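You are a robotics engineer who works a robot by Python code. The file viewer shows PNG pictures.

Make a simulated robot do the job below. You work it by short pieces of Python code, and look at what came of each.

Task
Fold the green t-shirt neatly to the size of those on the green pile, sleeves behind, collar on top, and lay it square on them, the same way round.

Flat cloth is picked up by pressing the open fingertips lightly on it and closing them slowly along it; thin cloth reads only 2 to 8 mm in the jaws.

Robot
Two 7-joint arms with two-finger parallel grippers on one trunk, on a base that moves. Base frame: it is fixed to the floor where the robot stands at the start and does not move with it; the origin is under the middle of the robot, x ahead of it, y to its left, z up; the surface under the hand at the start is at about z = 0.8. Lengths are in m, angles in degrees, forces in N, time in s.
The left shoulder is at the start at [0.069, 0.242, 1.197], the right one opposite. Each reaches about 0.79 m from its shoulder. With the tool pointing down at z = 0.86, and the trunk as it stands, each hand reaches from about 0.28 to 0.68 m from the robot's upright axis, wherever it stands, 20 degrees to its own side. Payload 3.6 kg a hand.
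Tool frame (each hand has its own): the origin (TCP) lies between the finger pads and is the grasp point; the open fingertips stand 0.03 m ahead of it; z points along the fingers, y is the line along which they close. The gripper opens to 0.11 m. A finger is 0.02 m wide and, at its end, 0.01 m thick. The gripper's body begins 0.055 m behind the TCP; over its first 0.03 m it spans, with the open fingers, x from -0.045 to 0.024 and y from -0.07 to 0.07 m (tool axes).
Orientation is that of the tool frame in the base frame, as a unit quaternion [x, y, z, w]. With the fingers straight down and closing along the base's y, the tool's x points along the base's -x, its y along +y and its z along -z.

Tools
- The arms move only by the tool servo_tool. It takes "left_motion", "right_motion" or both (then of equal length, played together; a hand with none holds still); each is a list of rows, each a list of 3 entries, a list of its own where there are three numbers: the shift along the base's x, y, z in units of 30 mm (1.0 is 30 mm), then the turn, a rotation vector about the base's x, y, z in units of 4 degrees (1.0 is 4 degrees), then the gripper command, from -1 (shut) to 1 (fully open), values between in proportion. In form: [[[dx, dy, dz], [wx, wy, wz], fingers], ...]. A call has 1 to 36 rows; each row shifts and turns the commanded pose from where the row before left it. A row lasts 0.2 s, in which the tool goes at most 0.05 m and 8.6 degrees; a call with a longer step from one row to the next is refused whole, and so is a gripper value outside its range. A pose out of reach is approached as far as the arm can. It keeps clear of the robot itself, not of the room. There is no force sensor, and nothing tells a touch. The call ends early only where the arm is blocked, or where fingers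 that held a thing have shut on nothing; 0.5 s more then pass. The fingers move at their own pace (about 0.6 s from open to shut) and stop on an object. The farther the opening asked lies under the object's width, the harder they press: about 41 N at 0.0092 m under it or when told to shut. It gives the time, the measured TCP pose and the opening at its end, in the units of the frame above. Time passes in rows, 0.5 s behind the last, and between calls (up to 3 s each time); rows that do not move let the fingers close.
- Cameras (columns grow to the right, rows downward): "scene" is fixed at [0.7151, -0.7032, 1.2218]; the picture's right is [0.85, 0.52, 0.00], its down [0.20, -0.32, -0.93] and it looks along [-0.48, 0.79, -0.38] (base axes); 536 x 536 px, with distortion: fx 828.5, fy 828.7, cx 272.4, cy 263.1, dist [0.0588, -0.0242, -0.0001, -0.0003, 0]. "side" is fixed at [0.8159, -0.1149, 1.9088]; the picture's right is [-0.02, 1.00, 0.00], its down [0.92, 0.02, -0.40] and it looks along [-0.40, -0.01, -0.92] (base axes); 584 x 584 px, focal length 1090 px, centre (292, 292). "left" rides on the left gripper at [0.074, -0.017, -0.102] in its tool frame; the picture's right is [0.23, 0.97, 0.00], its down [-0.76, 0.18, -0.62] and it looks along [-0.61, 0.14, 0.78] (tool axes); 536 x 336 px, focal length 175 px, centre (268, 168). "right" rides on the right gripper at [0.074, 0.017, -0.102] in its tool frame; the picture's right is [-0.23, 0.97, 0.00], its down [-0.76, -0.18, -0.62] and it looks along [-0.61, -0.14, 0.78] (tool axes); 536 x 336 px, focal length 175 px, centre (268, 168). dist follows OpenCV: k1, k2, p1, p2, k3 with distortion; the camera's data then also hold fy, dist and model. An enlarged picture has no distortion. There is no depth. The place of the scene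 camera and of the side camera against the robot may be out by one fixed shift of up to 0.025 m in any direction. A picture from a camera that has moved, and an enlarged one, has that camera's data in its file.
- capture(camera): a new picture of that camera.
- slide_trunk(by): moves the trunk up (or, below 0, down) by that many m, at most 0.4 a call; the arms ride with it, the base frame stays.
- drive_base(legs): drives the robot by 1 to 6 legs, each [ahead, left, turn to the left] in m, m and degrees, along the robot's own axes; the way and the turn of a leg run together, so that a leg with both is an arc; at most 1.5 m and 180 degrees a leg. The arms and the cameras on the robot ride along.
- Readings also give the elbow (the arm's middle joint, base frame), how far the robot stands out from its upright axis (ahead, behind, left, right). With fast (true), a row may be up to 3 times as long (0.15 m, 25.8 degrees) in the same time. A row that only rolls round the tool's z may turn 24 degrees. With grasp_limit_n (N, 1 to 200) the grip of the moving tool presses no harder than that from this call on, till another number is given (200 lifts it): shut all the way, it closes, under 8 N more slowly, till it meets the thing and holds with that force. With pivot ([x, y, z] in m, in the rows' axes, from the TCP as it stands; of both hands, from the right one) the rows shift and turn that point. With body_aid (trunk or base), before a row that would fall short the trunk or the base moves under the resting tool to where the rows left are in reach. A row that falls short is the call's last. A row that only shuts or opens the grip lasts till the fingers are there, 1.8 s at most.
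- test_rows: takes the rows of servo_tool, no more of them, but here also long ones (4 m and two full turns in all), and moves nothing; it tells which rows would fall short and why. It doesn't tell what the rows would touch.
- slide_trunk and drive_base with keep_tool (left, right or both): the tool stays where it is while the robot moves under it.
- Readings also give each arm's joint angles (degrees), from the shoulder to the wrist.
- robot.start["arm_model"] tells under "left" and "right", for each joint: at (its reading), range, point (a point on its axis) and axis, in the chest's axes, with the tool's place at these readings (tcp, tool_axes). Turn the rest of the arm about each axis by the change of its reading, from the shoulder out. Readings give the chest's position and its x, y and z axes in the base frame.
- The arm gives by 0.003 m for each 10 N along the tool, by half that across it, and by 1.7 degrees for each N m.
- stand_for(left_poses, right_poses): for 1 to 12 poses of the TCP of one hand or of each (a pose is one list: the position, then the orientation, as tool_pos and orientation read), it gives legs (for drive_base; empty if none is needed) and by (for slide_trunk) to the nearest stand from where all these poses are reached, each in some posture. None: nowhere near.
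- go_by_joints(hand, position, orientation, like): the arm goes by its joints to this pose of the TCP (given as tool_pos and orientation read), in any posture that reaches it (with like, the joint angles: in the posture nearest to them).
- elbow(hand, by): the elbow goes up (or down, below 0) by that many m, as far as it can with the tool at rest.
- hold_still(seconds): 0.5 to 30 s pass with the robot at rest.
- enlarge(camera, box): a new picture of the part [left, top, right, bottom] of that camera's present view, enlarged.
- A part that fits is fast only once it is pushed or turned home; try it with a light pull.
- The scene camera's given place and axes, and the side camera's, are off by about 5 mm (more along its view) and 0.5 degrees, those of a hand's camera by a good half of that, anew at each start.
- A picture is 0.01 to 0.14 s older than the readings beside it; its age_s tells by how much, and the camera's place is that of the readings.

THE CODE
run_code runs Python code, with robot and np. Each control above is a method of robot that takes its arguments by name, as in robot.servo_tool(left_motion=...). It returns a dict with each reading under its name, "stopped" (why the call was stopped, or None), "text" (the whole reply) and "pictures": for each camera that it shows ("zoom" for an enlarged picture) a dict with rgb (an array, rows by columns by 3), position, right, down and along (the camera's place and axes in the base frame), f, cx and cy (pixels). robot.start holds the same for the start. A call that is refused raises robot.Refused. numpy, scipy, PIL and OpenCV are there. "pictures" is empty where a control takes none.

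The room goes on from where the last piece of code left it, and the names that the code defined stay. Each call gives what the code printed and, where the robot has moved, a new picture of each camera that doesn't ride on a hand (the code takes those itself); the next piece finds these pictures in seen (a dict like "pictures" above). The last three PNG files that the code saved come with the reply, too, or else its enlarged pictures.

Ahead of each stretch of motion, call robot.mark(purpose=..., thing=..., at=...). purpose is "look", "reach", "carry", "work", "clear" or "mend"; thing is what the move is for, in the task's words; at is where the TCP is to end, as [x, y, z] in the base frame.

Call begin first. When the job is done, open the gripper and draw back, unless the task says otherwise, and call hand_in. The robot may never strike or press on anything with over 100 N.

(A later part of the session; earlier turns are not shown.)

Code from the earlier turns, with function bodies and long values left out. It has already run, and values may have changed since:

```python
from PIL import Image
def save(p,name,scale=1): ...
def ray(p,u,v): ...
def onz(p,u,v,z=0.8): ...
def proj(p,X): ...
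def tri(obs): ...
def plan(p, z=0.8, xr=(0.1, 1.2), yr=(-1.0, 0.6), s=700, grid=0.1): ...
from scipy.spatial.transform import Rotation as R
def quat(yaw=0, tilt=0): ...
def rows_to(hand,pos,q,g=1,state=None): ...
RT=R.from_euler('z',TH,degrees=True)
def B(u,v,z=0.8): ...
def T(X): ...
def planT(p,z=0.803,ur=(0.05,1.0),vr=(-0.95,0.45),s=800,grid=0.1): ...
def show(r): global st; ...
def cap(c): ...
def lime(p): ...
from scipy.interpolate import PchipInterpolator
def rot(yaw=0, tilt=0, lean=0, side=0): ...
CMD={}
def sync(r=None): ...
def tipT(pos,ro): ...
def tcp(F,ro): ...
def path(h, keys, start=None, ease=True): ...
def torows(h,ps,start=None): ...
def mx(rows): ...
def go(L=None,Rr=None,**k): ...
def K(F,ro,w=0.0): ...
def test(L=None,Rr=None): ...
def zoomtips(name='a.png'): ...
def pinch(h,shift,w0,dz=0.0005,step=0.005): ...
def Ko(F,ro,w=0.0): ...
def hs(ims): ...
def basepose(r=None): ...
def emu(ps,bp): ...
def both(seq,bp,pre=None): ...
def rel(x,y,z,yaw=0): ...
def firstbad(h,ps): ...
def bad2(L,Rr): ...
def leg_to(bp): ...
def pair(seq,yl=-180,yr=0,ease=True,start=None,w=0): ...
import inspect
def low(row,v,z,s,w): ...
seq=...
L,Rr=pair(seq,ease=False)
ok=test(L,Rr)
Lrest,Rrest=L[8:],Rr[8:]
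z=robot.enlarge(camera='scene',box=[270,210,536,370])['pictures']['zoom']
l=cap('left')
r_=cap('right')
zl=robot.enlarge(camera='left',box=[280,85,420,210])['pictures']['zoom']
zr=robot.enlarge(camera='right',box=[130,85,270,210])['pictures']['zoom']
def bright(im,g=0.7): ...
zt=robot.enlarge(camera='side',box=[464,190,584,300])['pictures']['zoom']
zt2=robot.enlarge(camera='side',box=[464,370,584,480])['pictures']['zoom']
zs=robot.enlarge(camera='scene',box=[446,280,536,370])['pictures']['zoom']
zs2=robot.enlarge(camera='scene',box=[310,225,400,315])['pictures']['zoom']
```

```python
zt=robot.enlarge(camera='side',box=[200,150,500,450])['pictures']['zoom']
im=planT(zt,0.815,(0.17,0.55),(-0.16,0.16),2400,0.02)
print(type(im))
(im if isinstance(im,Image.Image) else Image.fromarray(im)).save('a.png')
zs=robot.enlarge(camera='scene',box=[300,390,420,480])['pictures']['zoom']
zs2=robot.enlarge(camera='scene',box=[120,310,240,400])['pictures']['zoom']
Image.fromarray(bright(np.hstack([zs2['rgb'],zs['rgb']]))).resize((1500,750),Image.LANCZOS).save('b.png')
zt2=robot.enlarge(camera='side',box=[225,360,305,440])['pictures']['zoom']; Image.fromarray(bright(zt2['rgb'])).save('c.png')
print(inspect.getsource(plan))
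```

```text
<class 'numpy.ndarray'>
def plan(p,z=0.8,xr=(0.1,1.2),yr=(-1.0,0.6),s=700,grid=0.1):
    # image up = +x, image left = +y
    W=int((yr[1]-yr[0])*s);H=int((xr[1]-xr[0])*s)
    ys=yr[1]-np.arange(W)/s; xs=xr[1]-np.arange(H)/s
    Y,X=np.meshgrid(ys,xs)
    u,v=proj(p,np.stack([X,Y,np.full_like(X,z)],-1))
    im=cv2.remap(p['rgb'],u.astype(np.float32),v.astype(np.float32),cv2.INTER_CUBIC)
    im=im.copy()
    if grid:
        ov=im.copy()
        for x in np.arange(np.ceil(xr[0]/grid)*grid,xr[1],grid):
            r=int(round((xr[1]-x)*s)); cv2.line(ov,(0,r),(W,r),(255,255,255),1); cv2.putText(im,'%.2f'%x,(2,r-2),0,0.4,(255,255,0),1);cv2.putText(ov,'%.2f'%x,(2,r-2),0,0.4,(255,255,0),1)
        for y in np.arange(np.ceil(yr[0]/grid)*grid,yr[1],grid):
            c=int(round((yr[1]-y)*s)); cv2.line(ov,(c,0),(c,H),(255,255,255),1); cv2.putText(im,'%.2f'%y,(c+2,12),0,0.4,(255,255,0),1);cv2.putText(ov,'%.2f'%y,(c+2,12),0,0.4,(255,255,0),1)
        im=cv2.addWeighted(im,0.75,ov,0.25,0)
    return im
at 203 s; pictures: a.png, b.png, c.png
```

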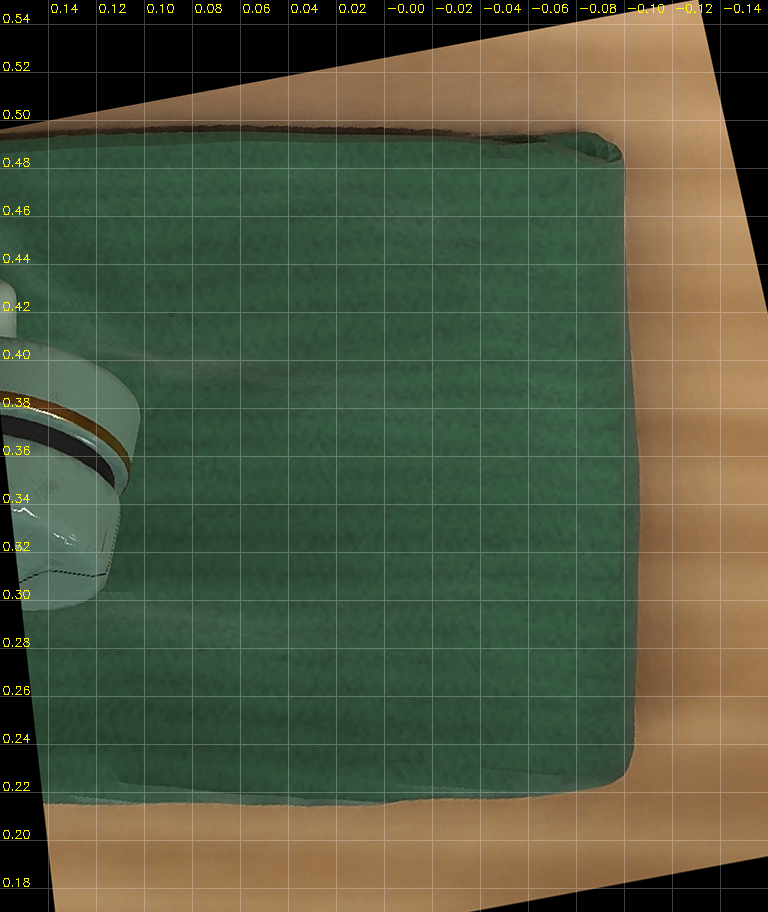

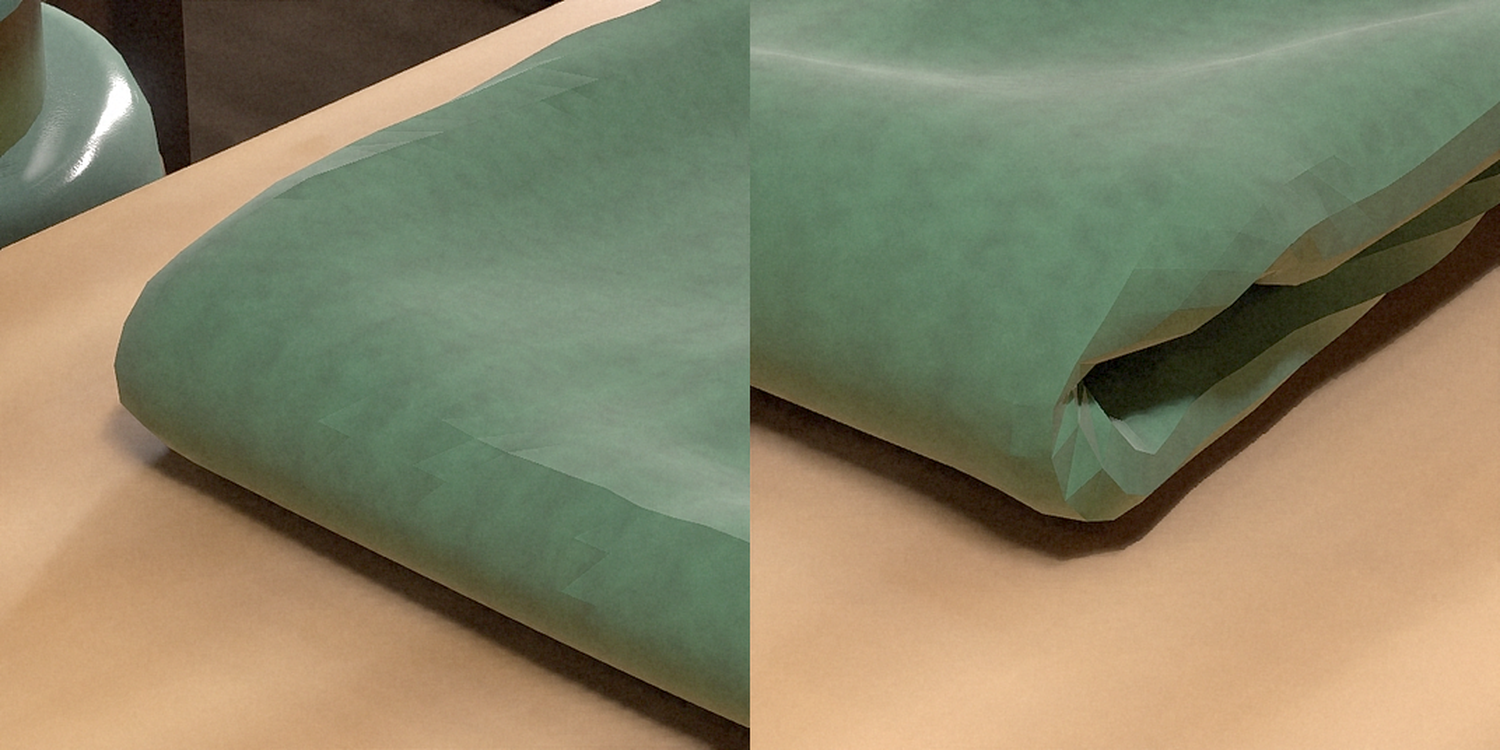

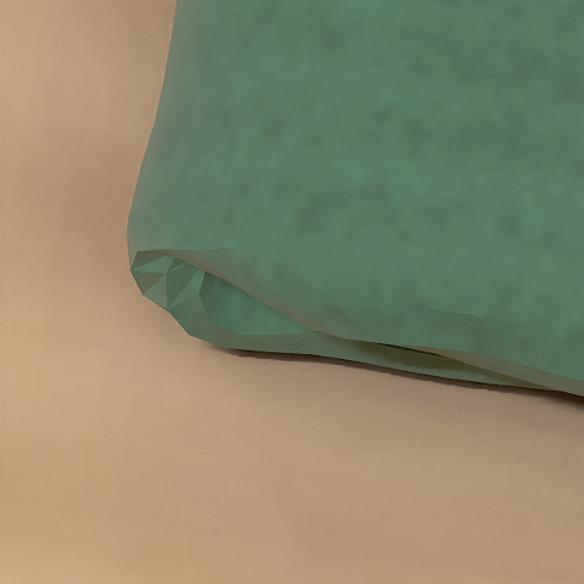

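```python
DH=0.105
def rot2(phi,s,yaw): return RT*R.from_euler('z',phi,degrees=True)*R.from_euler('x',s,degrees=True)*R.from_euler('z',yaw,degrees=True)*R.from_quat([0,1,0,0])
def two(u,v,z,phi,s,w=0.0,d=None):
    d=d or DH; o=np.array([np.cos(np.radians(phi)),np.sin(np.radians(phi)),0])*d; c=np.array([u,v,z])
    return K(c+o,rot2(phi,s,-180),w),K(c-o,rot2(phi,s,0),w)
def duo(keys,ease=True,start=None):
    # keys: (row,u,v,z,phi,s,w); first key is the start (row 0)
    a=np.array(keys,float); n=int(a[-1,0]); t=np.arange(1,n+1,dtype=float)
    if ease: t=np.clip(n*(t/n-0.55*np.sin(2*np.pi*t/n)/(2*np.pi)),0,n)
    q=PchipInterpolator(a[:,0],a[:,1:])(t); ps=[two(*x) for x in q]
    return [p[0] for p in ps],[p[1] for p in ps]
def tst(kk,bp):
    ps=[two(*k) for k in kk]
    return test(emu([p[0] for p in ps],bp),emu([p[1] for p in ps],bp))
for bp in [(-0.06,-0.10,-16.8),(-0.08,-0.13,-16.8),(-0.10,-0.13,-16.8),(-0.08,-0.16,-10)]:
    print(bp)
    kk=[(0.355,0.0,0.88,0,42),(0.355,-0.10,0.87,0,45),(0.355,-0.10,0.825,0,45),(0.355,-0.10,0.81,0,45),(0.355,-0.10,0.9,0,25),(0.355,-0.10,1.0,0,10),(0.355,-0.10,1.1,0,0),(0.36,-0.11,1.19,0,0),(0.38,-0.15,1.2,20,-5),(0.40,-0.2,1.2,45,-15),(0.42,-0.25,1.2,73,-25)]
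    tst(kk,bp)
```

```text
(-0.06, -0.1, -16.8)
TEST [(0.1269, 29.7), (0.1272, 29.7)] right hand would fall short: row 9 (row 9: joint 5 at its end (1 is at the shoulder); short by 0.034 m and 10.0 degrees; another posture of the arm reaches the last pose; with body_aid the robot looks for a place from which the rows are in reach)
(-0.08, -0.13, -16.8)
TEST [(0.1026, 29.7), (0.1026, 29.7)] every row is in reach
(-0.1, -0.13, -16.8)
TEST [(0.106, 29.7), (0.1026, 29.7)] every row is in reach
(-0.08, -0.16, -10)
TEST [(0.1366, 29.7), (0.1101, 29.7)] right hand would fall short: row 9 (row 9: joint 5 at its end (1 is at the shoulder); short by 0.025 m and 7.0 degrees; another posture of the arm reaches the last pose; with body_aid the robot looks for a place from which the rows are in reach)
at 203 s; pictures: scene, side
```

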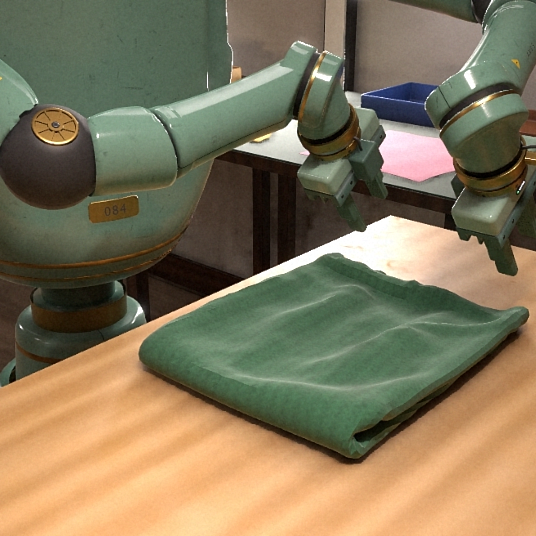

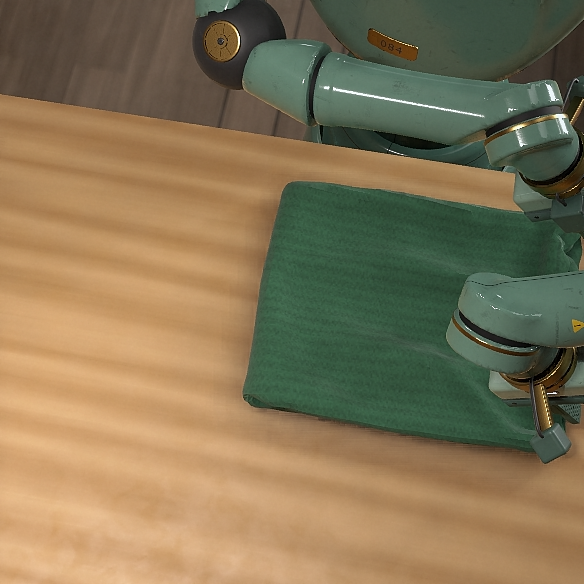

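```python
def tst2(parts):
    L=[];Rr=[]
    for kk,bp in parts:
        ps=[two(*k) for k in kk]; L+=emu([p[0] for p in ps],bp); Rr+=emu([p[1] for p in ps],bp)
    return test(L,Rr)
bp1=(-0.10,-0.135,-16.8)
k1=[(0.355,0.0,0.88,0,42),(0.355,-0.11,0.87,0,45),(0.355,-0.105,0.825,0,45),(0.355,-0.10,0.81,0,45),(0.355,-0.10,0.9,0,25),(0.355,-0.10,1.0,0,10),(0.355,-0.10,1.1,0,0),(0.36,-0.11,1.19,0,0),(0.39,-0.15,1.21,20,-5),(0.42,-0.2,1.22,45,-15),(0.44,-0.28,1.22,73,-25)]
for bp2 in [(-0.19,-0.59,0),(-0.16,-0.59,0),(-0.13,-0.59,0)]:
  for s1,s2 in [(-40,-45),(-30,-35)]:
    k2=[(0.56,-0.617,1.22,90,s1),(0.56,-0.617,1.17,90,s1),(0.48,-0.617,1.1,90,s1),(0.40,-0.617,1.02,90,s2),(0.3,-0.617,0.92,90,s2),(0.23,-0.617,0.86,90,s2),(0.19,-0.617,0.86,90,s2)]
    print(bp2,s1,s2); tst2([(k1,bp1),(k2,bp2)])
```

```text
(-0.19, -0.59, 0) -40 -45
TEST [(0.1895, 29.7), (0.1902, 29.7)] right hand would fall short: row 9 (row 9: joint 5 at its end (1 is at the shoulder); short by 0.017 m and 5.0 degrees; another posture of the arm reaches the last pose; with body_aid the robot looks for a place from which the rows are in reach)
(-0.19, -0.59, 0) -30 -35
TEST [(0.1936, 29.7), (0.1943, 29.7)] left hand would fall short: row 12, 13 (row 12: the arm is stretched; short by 0.035 m and 1.0 degrees; the last pose is in reach with the trunk moved by 0.1 m; with body_aid the robot looks for a place from which the rows are in reach)
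right hand would fall short: row 9, 12 (row 9: joint 5 at its end (1 is at the shoulder); short by 0.017 m and 5.0 degrees; another posture of the arm reaches the last pose; with body_aid the robot looks for a place from which the rows are in reach)
(-0.16, -0.59, 0) -40 -45
TEST [(0.1605, 29.7), (0.1612, 29.7)] left hand would fall short: row 18 (row 18: the arm would meet the robot's body; short by 0.033 m and 0.0 degrees; the last pose is in reach with the trunk moved by 0.1 m; with body_aid the robot looks for a place from which the rows are in reach)
right hand would fall short: row 9, 18 (row 9: joint 5 at its end (1 is at the shoulder); short by 0.017 m and 5.0 degrees; another posture of the arm reaches the last pose; with body_aid the robot looks for a place from which the rows are in reach)
(-0.16, -0.59, 0) -30 -35
TEST [(0.1645, 29.7), (0.1652, 29.7)] left hand would fall short: row 18 (row 18: the arm would meet the robot's body; short by 0.008 m and 0.0 degrees; the last pose is in reach with the trunk moved by 0.1 m; with body_aid the robot looks for a place from which the rows are in reach)
right hand would fall short: row 9 (row 9: joint 5 at its end (1 is at the shoulder); short by 0.017 m and 5.0 degrees; another posture of the arm reaches the last pose; with body_aid the robot looks for a place from which the rows are in reach)
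(-0.13, -0.59, 0) -40 -45
TEST [(0.1414, 29.7), (0.1414, 29.7)] left hand would fall short: row 17, 18 (row 17: the arm would meet the robot's body; short by 0.033 m and 0.0 degrees; the last pose is in reach with the trunk moved by 0.1 m; with body_aid the robot looks for a place from which the rows are in reach)
right hand would fall short: row 9, 18 (row 9: joint 5 at its end (1 is at the shoulder); short by 0.017 m and 5.0 degrees; the last pose is in reach with the trunk moved by 0.05 m; with body_aid the robot looks for a place from which the rows are in reach)
(-0.13, -0.59, 0) -30 -35
TEST [(0.1414, 29.7), (0.1414, 29.7)] left hand would fall short: row 18 (row 18: the arm would meet the robot's body; short by 0.038 m and 0.0 degrees; the last pose is in reach with the trunk moved by 0.1 m; with body_aid the robot looks for a place from which the rows are in reach)
right hand would fall short: row 9, 18 (row 9: joint 5 at its end (1 is at the shoulder); short by 0.017 m and 5.0 degrees; the last pose is in reach with the trunk moved by 0.05 m; with body_aid the robot looks for a place from which the rows are in reach)
at 203 s; pictures: scene, side
```

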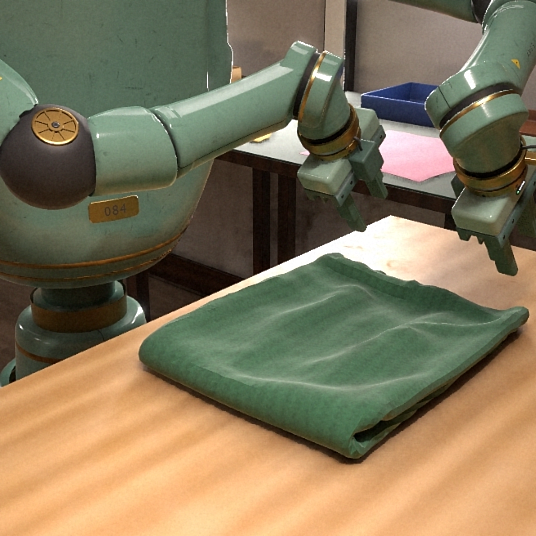

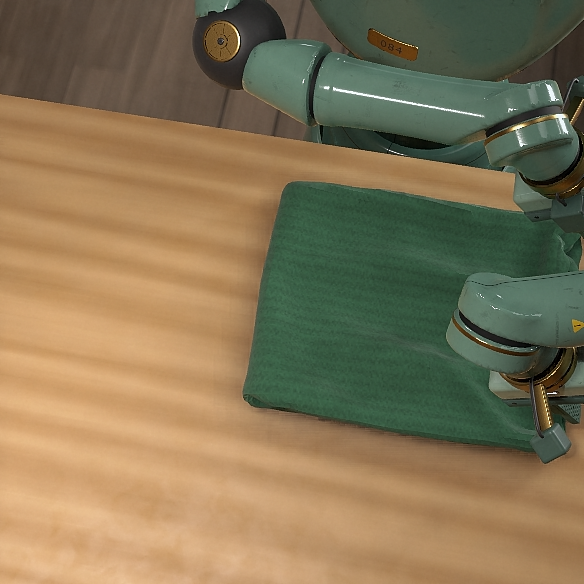

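```python
def q2(parts):
    L=[];Rr=[]
    for kk,bp in parts:
        ps=[two(*k) for k in kk]; L+=emu([p[0] for p in ps],bp); Rr+=emu([p[1] for p in ps],bp)
    r=robot.test_rows(left_motion=torows('left',L),right_motion=torows('right',Rr))
    import re
    t=r['text']; return 'OK' if 'every row is in reach' in t else ' | '.join(re.findall(r'(\w+ hand would fall short: [^;]*;[^;]*)',t))
k0=[(0.355,0.0,0.88,0,42),(0.355,-0.11,0.87,0,45),(0.355,-0.105,0.825,0,45),(0.355,-0.10,0.81,0,45)]
k2=[(0.56,-0.617,1.22,90,-42),(0.56,-0.617,1.17,90,-42),(0.48,-0.617,1.1,90,-43),(0.40,-0.617,1.02,90,-45),(0.3,-0.617,0.92,90,-45),(0.23,-0.617,0.86,90,-45),(0.19,-0.617,0.86,90,-45)]
V={'A':[(0.355,-0.10,0.9,0,30),(0.355,-0.10,1.0,0,20),(0.36,-0.10,1.1,0,12),(0.38,-0.11,1.18,8,5),(0.41,-0.15,1.21,28,-5),(0.44,-0.2,1.22,50,-20),(0.47,-0.28,1.22,73,-35)],
   'B':[(0.355,-0.10,0.9,0,30),(0.355,-0.10,1.0,0,20),(0.36,-0.10,1.1,0,12),(0.38,-0.11,1.19,0,5),(0.42,-0.15,1.21,20,0),(0.45,-0.2,1.22,45,-10),(0.47,-0.28,1.22,73,-35)],
   'C':[(0.355,-0.08,0.9,0,30),(0.355,-0.06,1.0,0,15),(0.36,-0.06,1.1,0,0),(0.38,-0.07,1.19,0,-10),(0.42,-0.12,1.21,20,-20),(0.45,-0.2,1.22,45,-30),(0.47,-0.28,1.22,73,-40)],
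   'D':[(0.355,-0.10,0.9,0,30),(0.355,-0.10,1.0,0,15),(0.36,-0.10,1.1,0,0),(0.38,-0.12,1.19,0,-10),(0.42,-0.17,1.21,20,-20),(0.45,-0.22,1.22,45,-30),(0.47,-0.28,1.22,73,-40)]}
for bp1 in [(-0.10,-0.135,-16.8),(-0.08,-0.13,-16.8),(-0.10,-0.16,-16.8)]:
    for n,k in V.items(): print(bp1,n,q2([(k0+k,bp1),(k2,(-0.19,-0.59,0))]))
```

```text
(-0.1, -0.135, -16.8) A OK
(-0.1, -0.135, -16.8) B OK
(-0.1, -0.135, -16.8) C right hand would fall short: row 8, 9, 10 (row 8: joint 2, 5 at its end (1 is at the shoulder); short by 0.023 m and 3.0 degrees
(-0.1, -0.135, -16.8) D right hand would fall short: row 8, 9 (row 8: joint 5 at its end (1 is at the shoulder); short by 0.016 m and 2.0 degrees
(-0.08, -0.13, -16.8) A OK
(-0.08, -0.13, -16.8) B OK
(-0.08, -0.13, -16.8) C right hand would fall short: row 8, 9, 10 (row 8: joint 2, 5 at its end (1 is at the shoulder); short by 0.019 m and 2.0 degrees
(-0.08, -0.13, -16.8) D right hand would fall short: row 8, 9, 10 (row 8: joint 5 at its end (1 is at the shoulder); short by 0.019 m and 2.0 degrees
(-0.1, -0.16, -16.8) A OK
(-0.1, -0.16, -16.8) B OK
(-0.1, -0.16, -16.8) C right hand would fall short: row 8, 9 (row 8: joint 2 at its end (1 is at the shoulder); short by 0.081 m and 9.0 degrees
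(-0.1, -0.16, -16.8) D right hand would fall short: row 8, 9 (row 8: joint 5 at its end (1 is at the shoulder); short by 0.016 m and 2.0 degrees
at 203 s; pictures: scene, side
```

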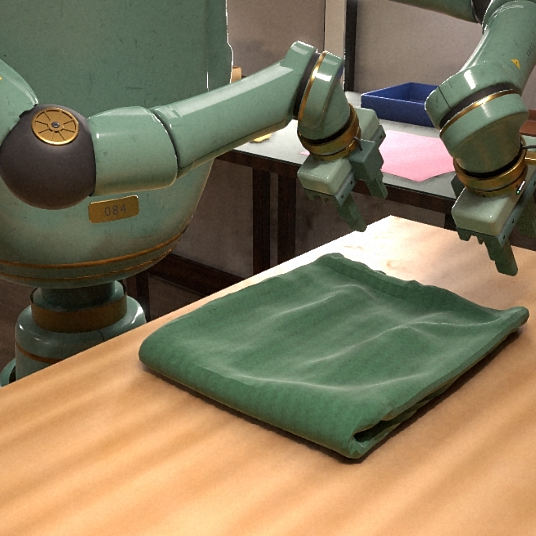

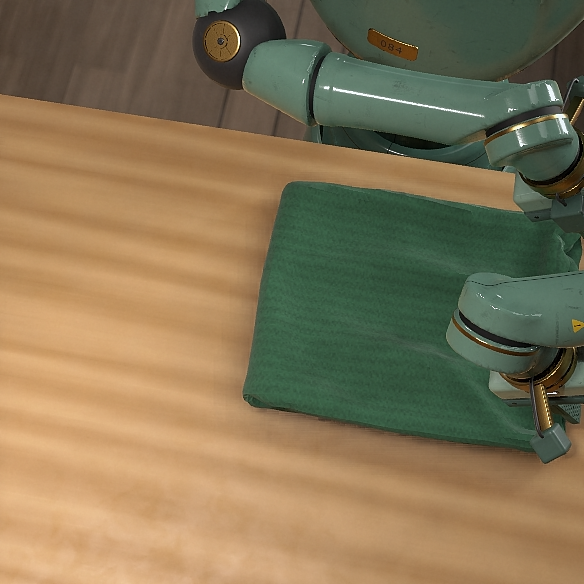

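```python
robot.mark(purpose='reach',thing='fold end of the green t-shirt',at=[float(a) for a in two(0.355,-0.09,0.826,0,45)[0][0]])
L=path('left',[(9,(0.49,0.055,0.895),rot(-180,side=43),0.06)])
Rr=path('right',[(9,(0.28,0.055,0.895),rot(0,side=43),0.06)])
if test(L,Rr): r=go(L,Rr)
zt=robot.enlarge(camera='side',box=[400,190,584,470])['pictures']['zoom']; Image.fromarray(bright(zt['rgb'])).resize((1000,1000),Image.LANCZOS).save('a.png')
Image.fromarray(bright(planT(zt,0.822,(0.17,0.55),(0.08,0.28),2400,0.02))).save('b.png')
l=cap('left'); r_=cap('right')
Image.fromarray(np.vstack([l['rgb'],r_['rgb']])).resize((1072,1344),Image.LANCZOS).save('c.png')
```

```text
TEST [(0.0349, 1.0), (0.0347, 1.0)] every row is in reach
t 204.9 stopped None base [-0.0546, 0.0379, -26.0] baseT [-0.06   0.029] trunk [-0.311, 0.452]
left T [0.4897 0.0343 0.917 ] w 0.059 elb [0.37 0.15 1.15] j [92.3, 4.9, -110.0, 59.2, 138.2, -142.9, -52.9]
right T [0.2799 0.0341 0.9176] w 0.059 elb [ 0.15 -0.35  1.01] j [60.3, 17.0, -77.1, 110.5, 92.6, -72.7, 86.4]
left tip [0.4897 0.0547 0.895 ] err mm [-0.3 -0.2  0.1] deg 0.2
right tip [0.2798 0.0546 0.8957] err mm [-0.1 -0.5  0.7] deg 0.2
at 205 s; pictures: scene, side, a.png, b.png, c.png
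```

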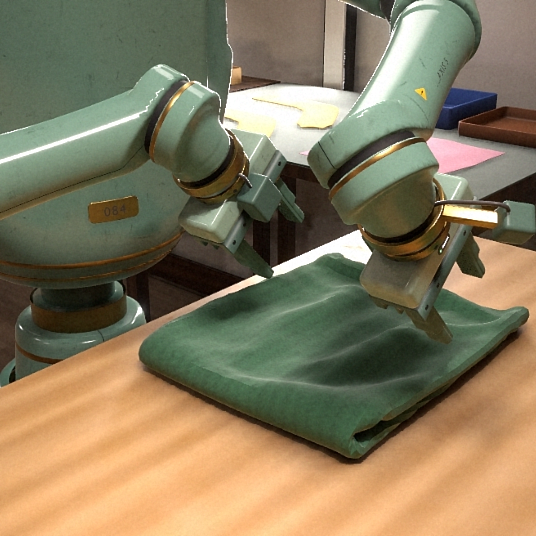

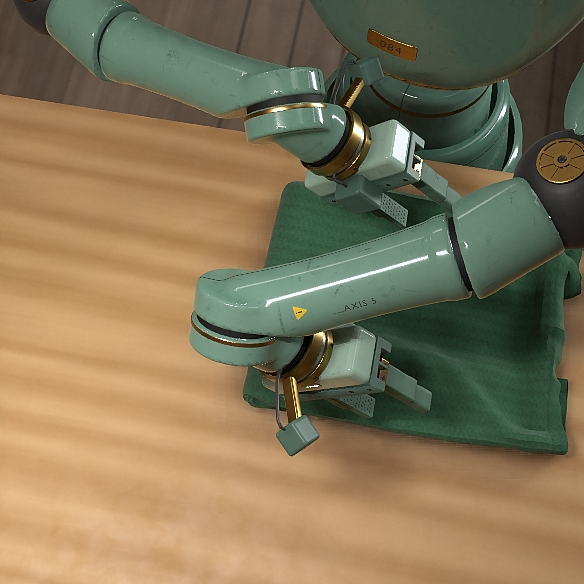

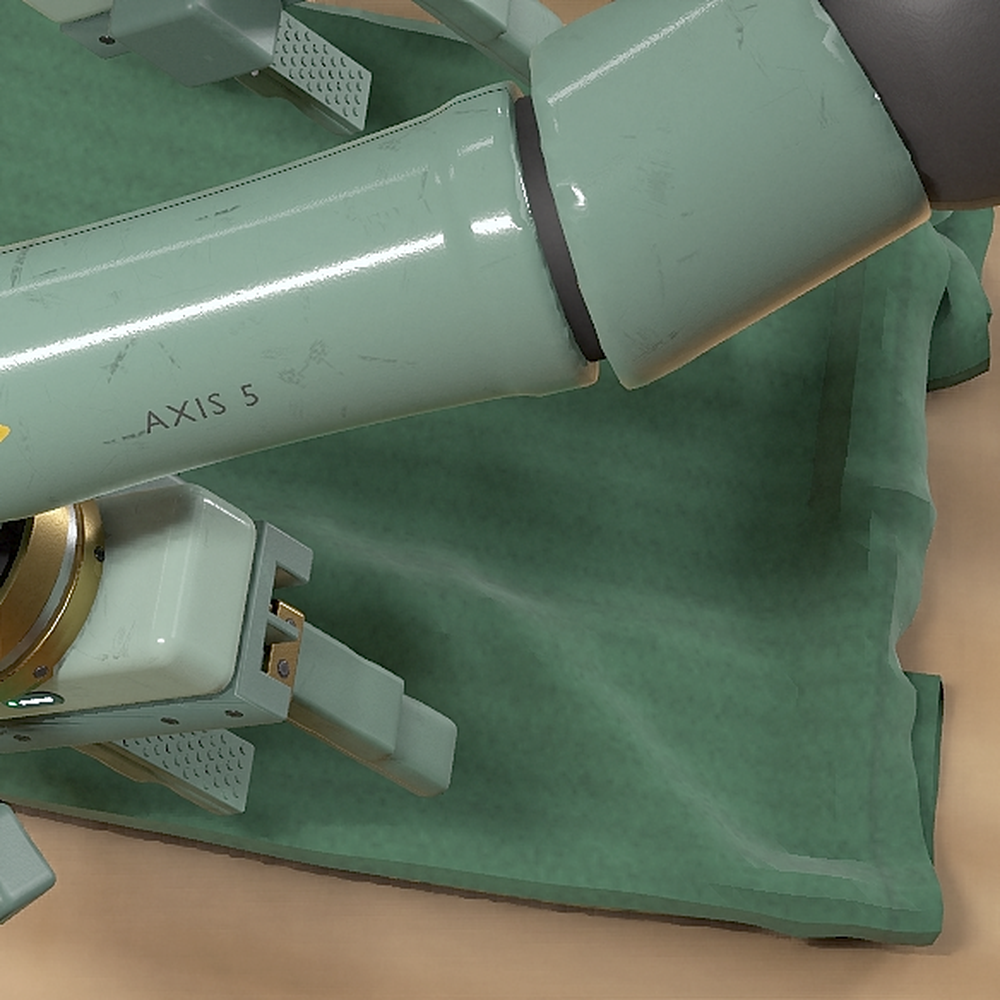

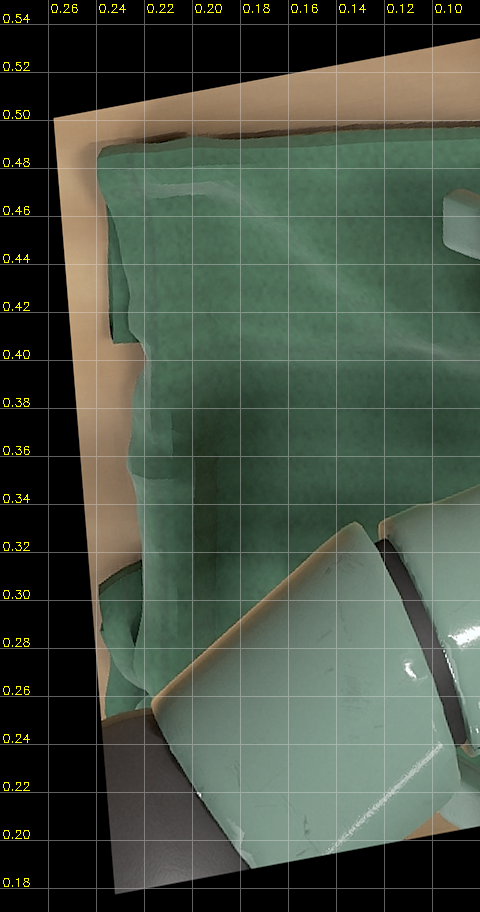

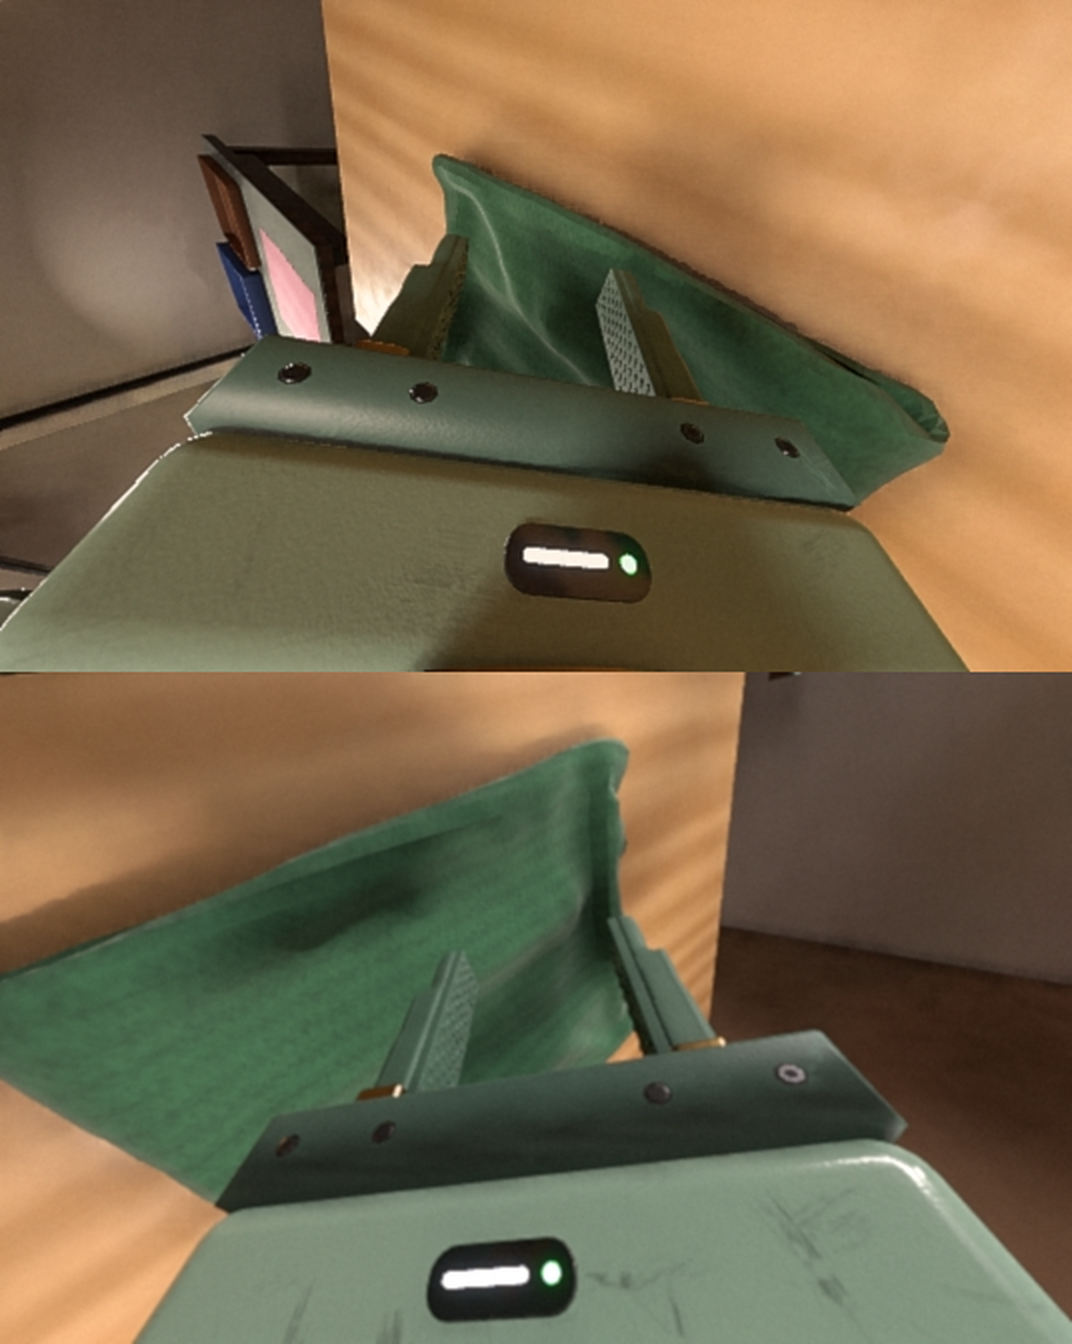

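```python
r=robot.drive_base(legs=[leg_to((-0.09,-0.135,-16.8))]); show(r); sync(r); print(basepose())
for h in ['left','right']: print(h,tipT(*CMD[h][:2]).round(4))
zt=robot.enlarge(camera='side',box=[400,190,584,470])['pictures']['zoom']; Image.fromarray(bright(zt['rgb'])).resize((1000,1000),Image.LANCZOS).save('a.png')
l=cap('left'); r_=cap('right')
Image.fromarray(np.vstack([l['rgb'],r_['rgb']])).resize((1072,1344),Image.LANCZOS).save('c.png')
a=planT(l,0.817,(0.40,0.53),(-0.16,0.0),3000,0.02); b=planT(r_,0.817,(0.18,0.31),(-0.16,0.0),3000,0.02)
Image.fromarray(bright(np.hstack([a[:385],b[:385]]))).save('b.png')
```

```text
t 206.8 stopped None base [-0.1093, -0.1157, -26.1] baseT [-0.089 -0.132] trunk [-0.311, 0.452]
left T [ 0.4601 -0.1268  0.9169] w 0.059 elb [ 0.34 -0.01  1.15] j [92.2, 5.0, -109.9, 59.3, 138.1, -142.8, -52.9]
right T [ 0.2503 -0.1271  0.9174] w 0.059 elb [ 0.12 -0.51  1.01] j [60.3, 16.9, -77.2, 110.4, 92.5, -72.8, 86.5]
[ -0.08939574  -0.13168668 -16.9       ]
left [ 0.4601 -0.1064  0.8949]
right [ 0.2503 -0.1066  0.8955]
at 207 s; pictures: scene, side, a.png, c.png, b.png
```

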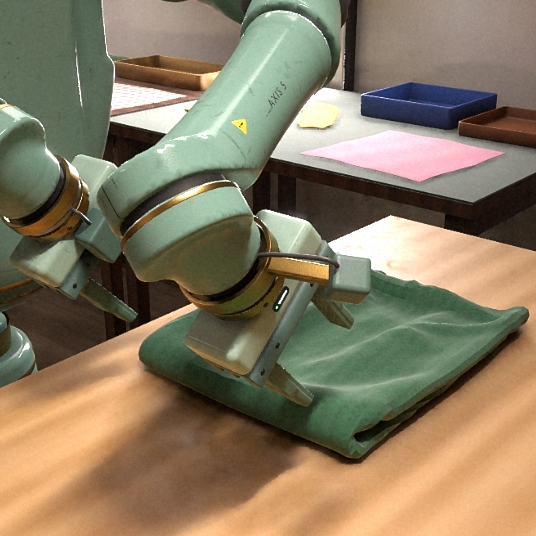

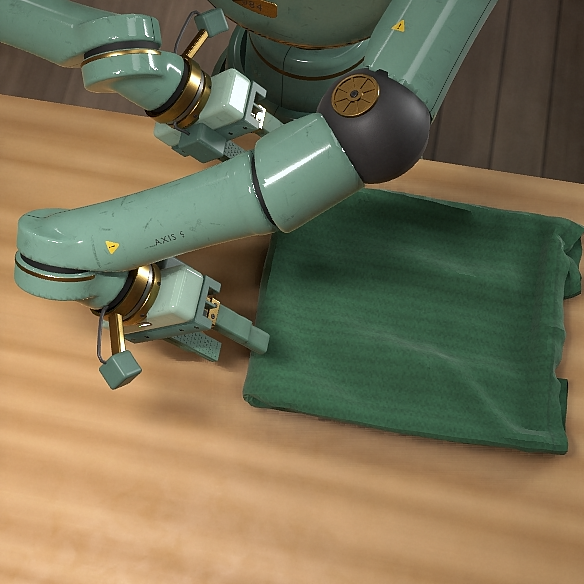

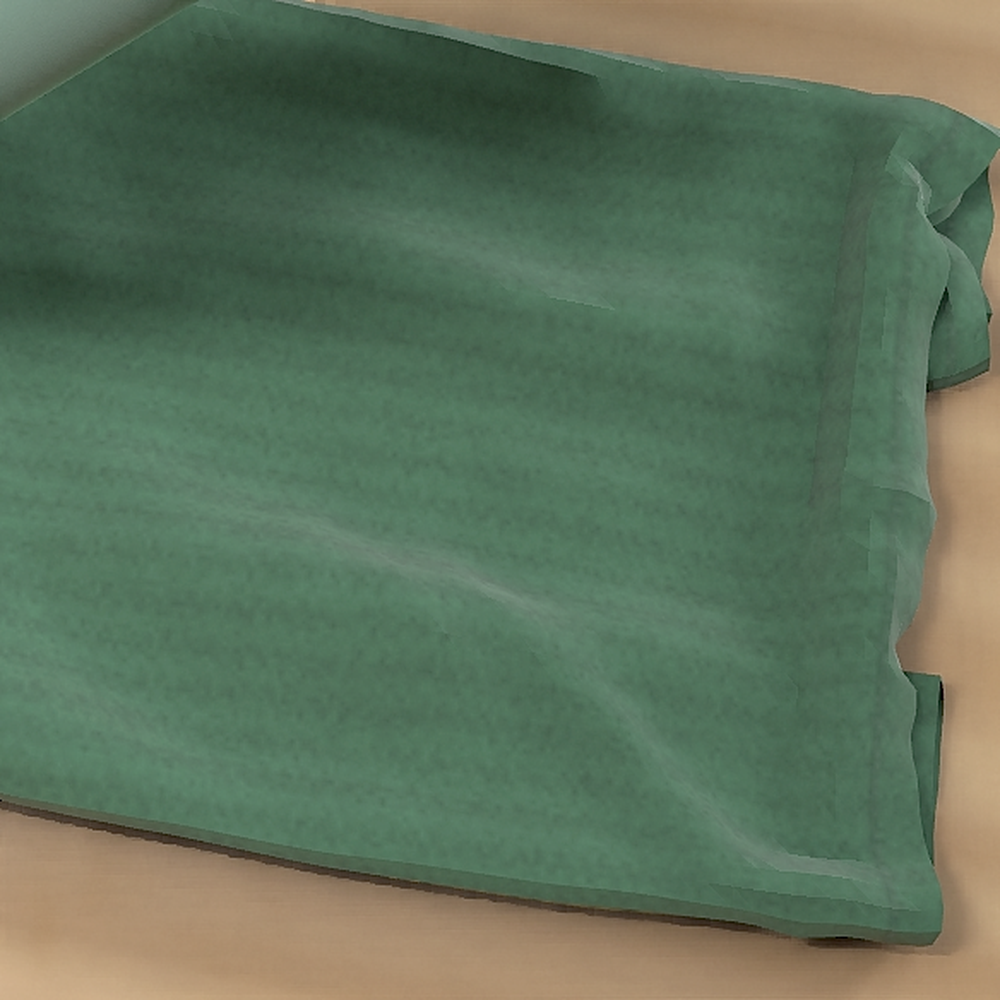

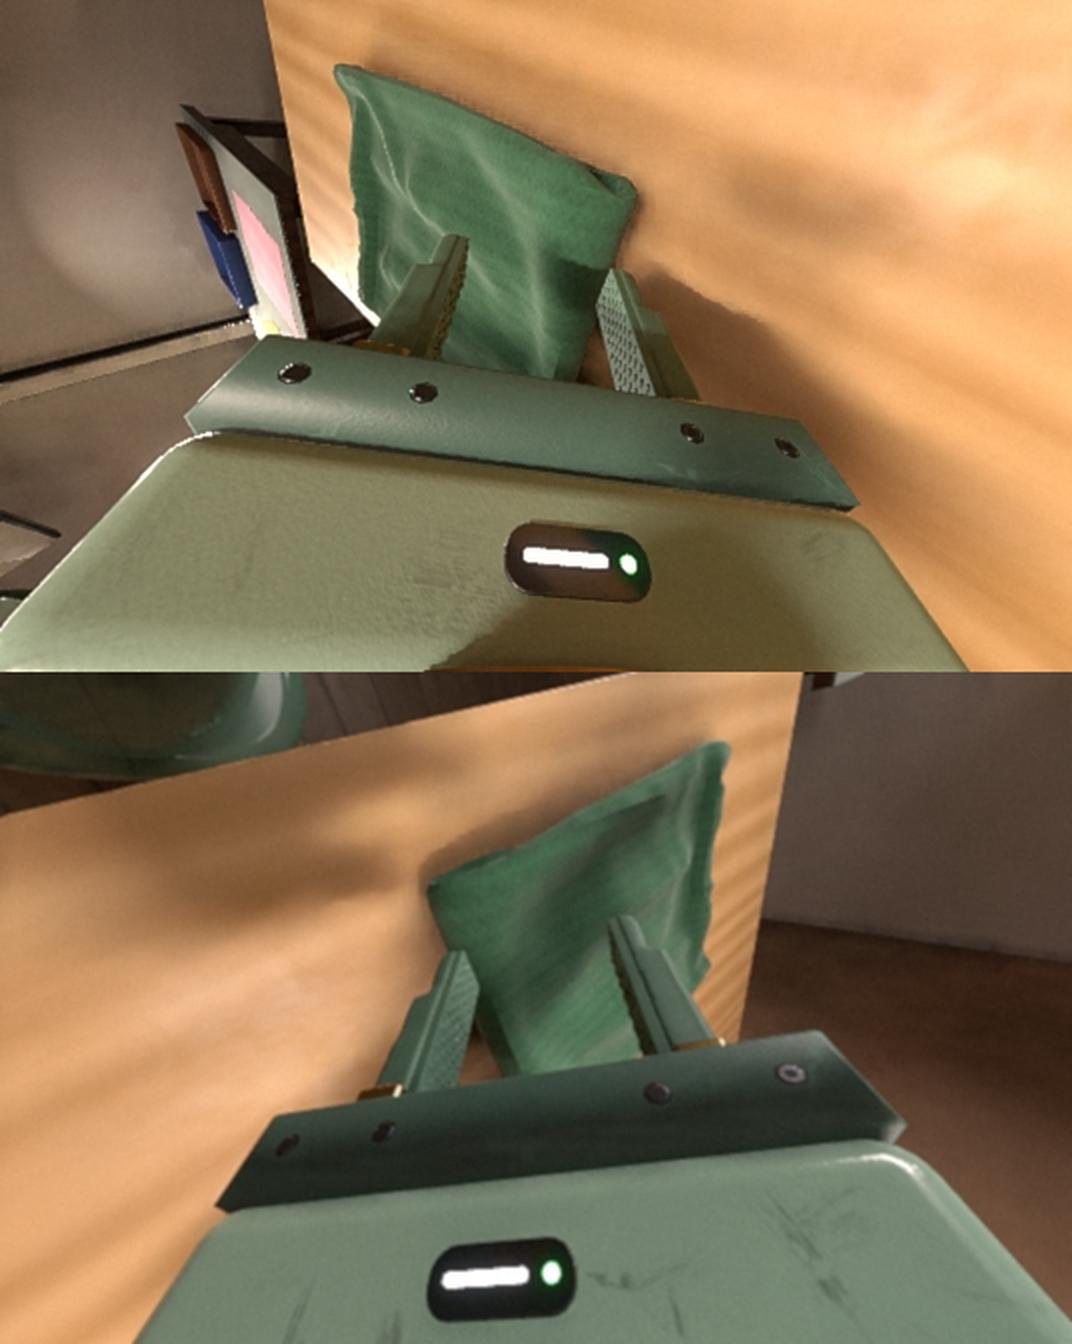

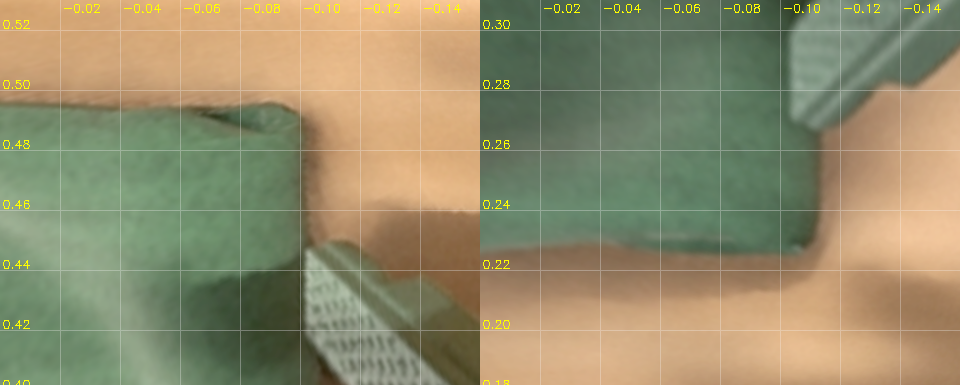

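```python
uL,uR=0.461,0.255; rim={'left':-0.100,'right':-0.108}; S=47
def lowkey(h,row,dv,z,s,w):
    k=low(row,rim[h]+dv,z,s,w); return (row,({'left':uL,'right':uR}[h],k[1],k[2]),rot({'left':-180,'right':0}[h],side=s),w)
P={h:path(h,[lowkey(h,3,-0.022,0.830,46,0.06),lowkey(h,5,-0.014,0.811,S,0.06),lowkey(h,6,-0.004,0.8085,S,0.06),lowkey(h,9,0.014,0.808,S,0.06)],ease=False) for h in ['left','right']}
robot.mark(purpose='reach',thing='fold end of the green t-shirt',at=[float(a) for a in P['left'][-1][0]])
if test(P['left'],P['right']): r=go(P['left'],P['right'])
zl=robot.enlarge(camera='left',box=[188,70,378,190])['pictures']['zoom']; zr=robot.enlarge(camera='right',box=[158,70,348,190])['pictures']['zoom']
Image.fromarray(bright(np.hstack([zl['rgb'],zr['rgb']]))).resize((1600,501),Image.LANCZOS).save('a.png')
zs=robot.enlarge(camera='scene',box=[250,330,420,490])['pictures']['zoom']; zs2=robot.enlarge(camera='scene',box=[80,260,250,420])['pictures']['zoom']
Image.fromarray(bright(np.hstack([zs2['rgb'],zs['rgb']]))).resize((1500,750),Image.LANCZOS).save('b.png')
```

```text
TEST [(0.0169, 1.1), (0.0175, 1.0)] every row is in reach
t 209.1 stopped None base [-0.1093, -0.1157, -26.0] baseT [-0.089 -0.132] trunk [-0.311, 0.452]
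left T [ 0.4607 -0.0885  0.8512] w 0.059 elb [0.34 0.   1.11] j [83.4, 7.1, -109.7, 56.1, 125.8, -138.5, -57.5]
right T [ 0.2549 -0.0961  0.8505] w 0.059 elb [ 0.1  -0.48  0.97] j [51.0, 12.2, -78.2, 99.2, 86.1, -64.1, 73.4]
left tip [ 0.4608 -0.0667  0.8306] err mm [-0.3 -1.   0.8] deg 0.4
right tip [ 0.255  -0.0742  0.83  ] err mm [-0.1 -0.6  0.1] deg 0.3
at 212 s; pictures: scene, side, a.png, b.png
```

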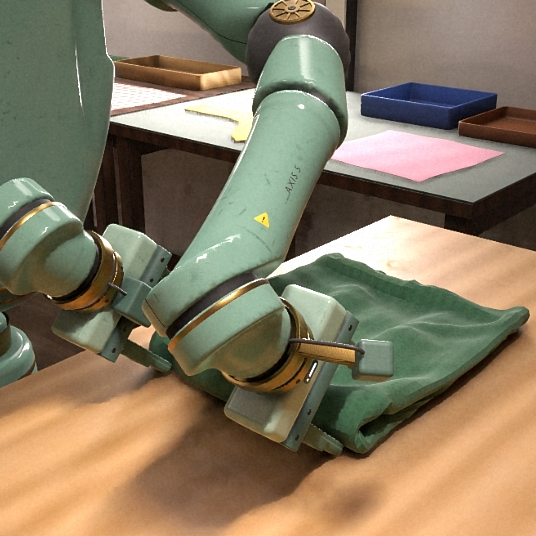

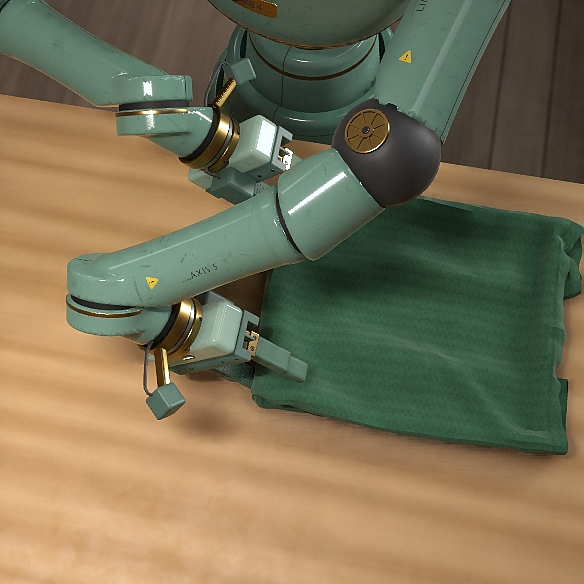

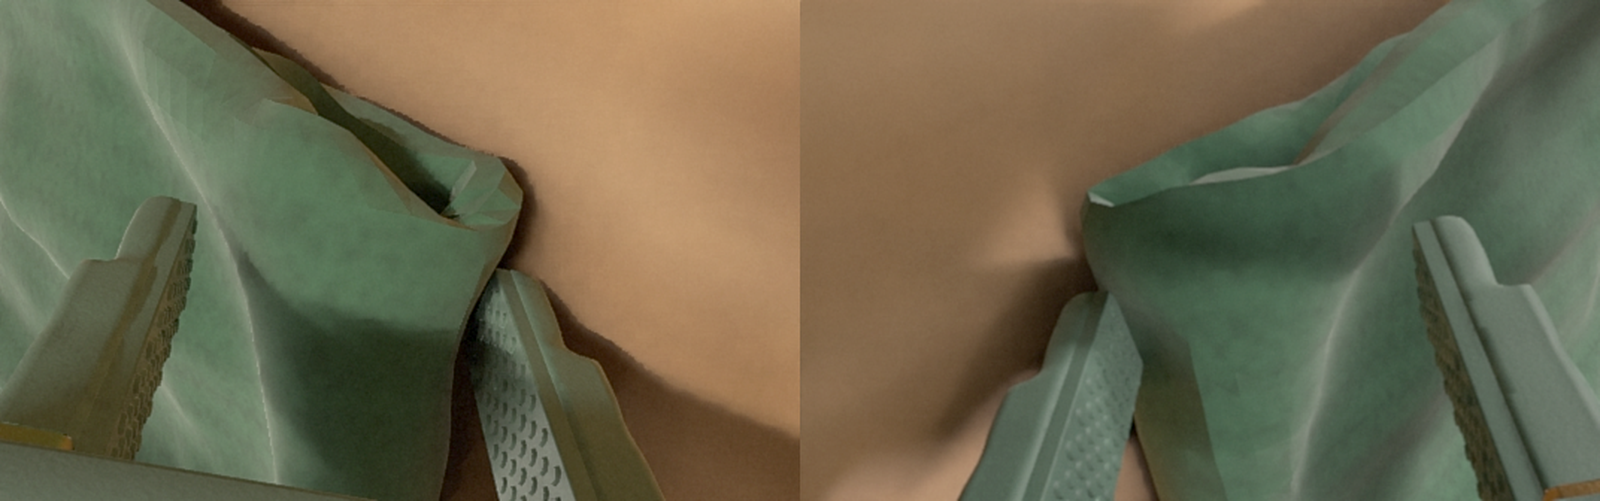

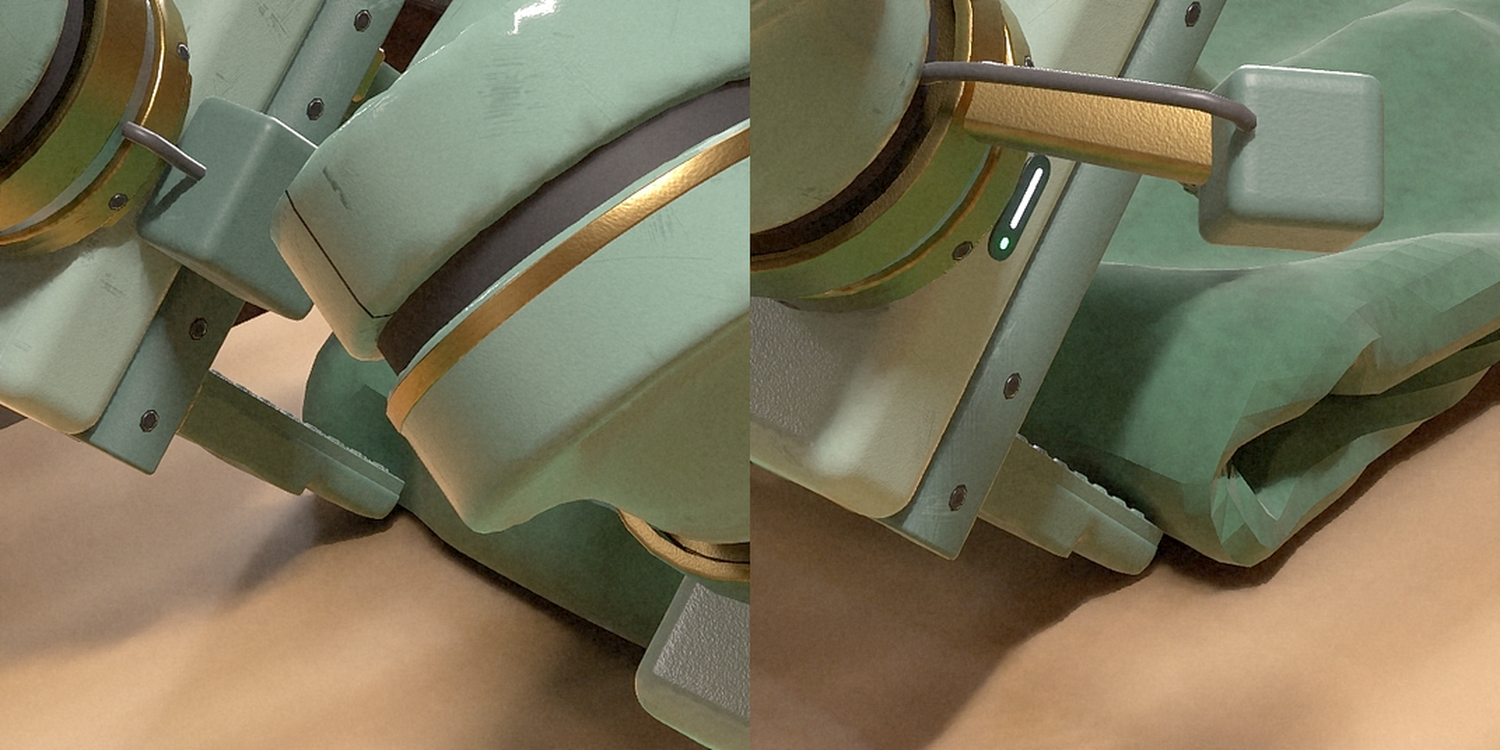

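```python
ws=[0.053,0.046,0.039,0.032,0.025,0.019,0.013,0.0,0.0]
def closing(h):
    out=[]
    for i,w in enumerate(ws):
        f=(0.06-max(w,0.008))/(0.06-0.008)
        k=lowkey(h,0,0.014+0.010*f,0.808,S,max(w,0.008)); out.append(K(np.array(k[1]),k[2],w))
    return out
L,Rr=closing('left'),closing('right')
robot.mark(purpose='reach',thing='fold end of the green t-shirt',at=[float(a) for a in L[-1][0]])
if test(L,Rr): r=go(L,Rr)
zl=robot.enlarge(camera='left',box=[188,70,378,190])['pictures']['zoom']; zr=robot.enlarge(camera='right',box=[158,70,348,190])['pictures']['zoom']
Image.fromarray(bright(np.hstack([zl['rgb'],zr['rgb']]))).resize((1600,501),Image.LANCZOS).save('a.png')
zs=robot.enlarge(camera='scene',box=[290,330,460,490])['pictures']['zoom']; zs2=robot.enlarge(camera='scene',box=[80,260,250,420])['pictures']['zoom']
Image.fromarray(bright(np.hstack([zs2['rgb'],zs['rgb']]))).resize((1500,750),Image.LANCZOS).save('b.png')
```

```text
TEST [(0.0028, 0.0), (0.0028, 0.0)] every row is in reach
t 214.9 stopped None base [-0.1093, -0.1157, -26.0] baseT [-0.089 -0.132] trunk [-0.311, 0.452]
left T [ 0.4605 -0.0952  0.8324] w 0.0083 elb [ 0.33 -0.01  1.09] j [80.0, 3.5, -108.8, 48.8, 122.0, -137.0, -61.2]
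right T [ 0.2548 -0.1031  0.8323] w 0.0076 elb [ 0.09 -0.48  0.97] j [49.3, 13.1, -78.2, 97.1, 86.5, -62.5, 69.1]
left tip [ 0.4605 -0.073   0.8122] err mm [-0.5  0.   1. ] deg 0.6
right tip [ 0.2549 -0.0811  0.8119] err mm [-0.2  0.1  0.9] deg 0.2
at 218 s; pictures: scene, side, a.png, b.png
```

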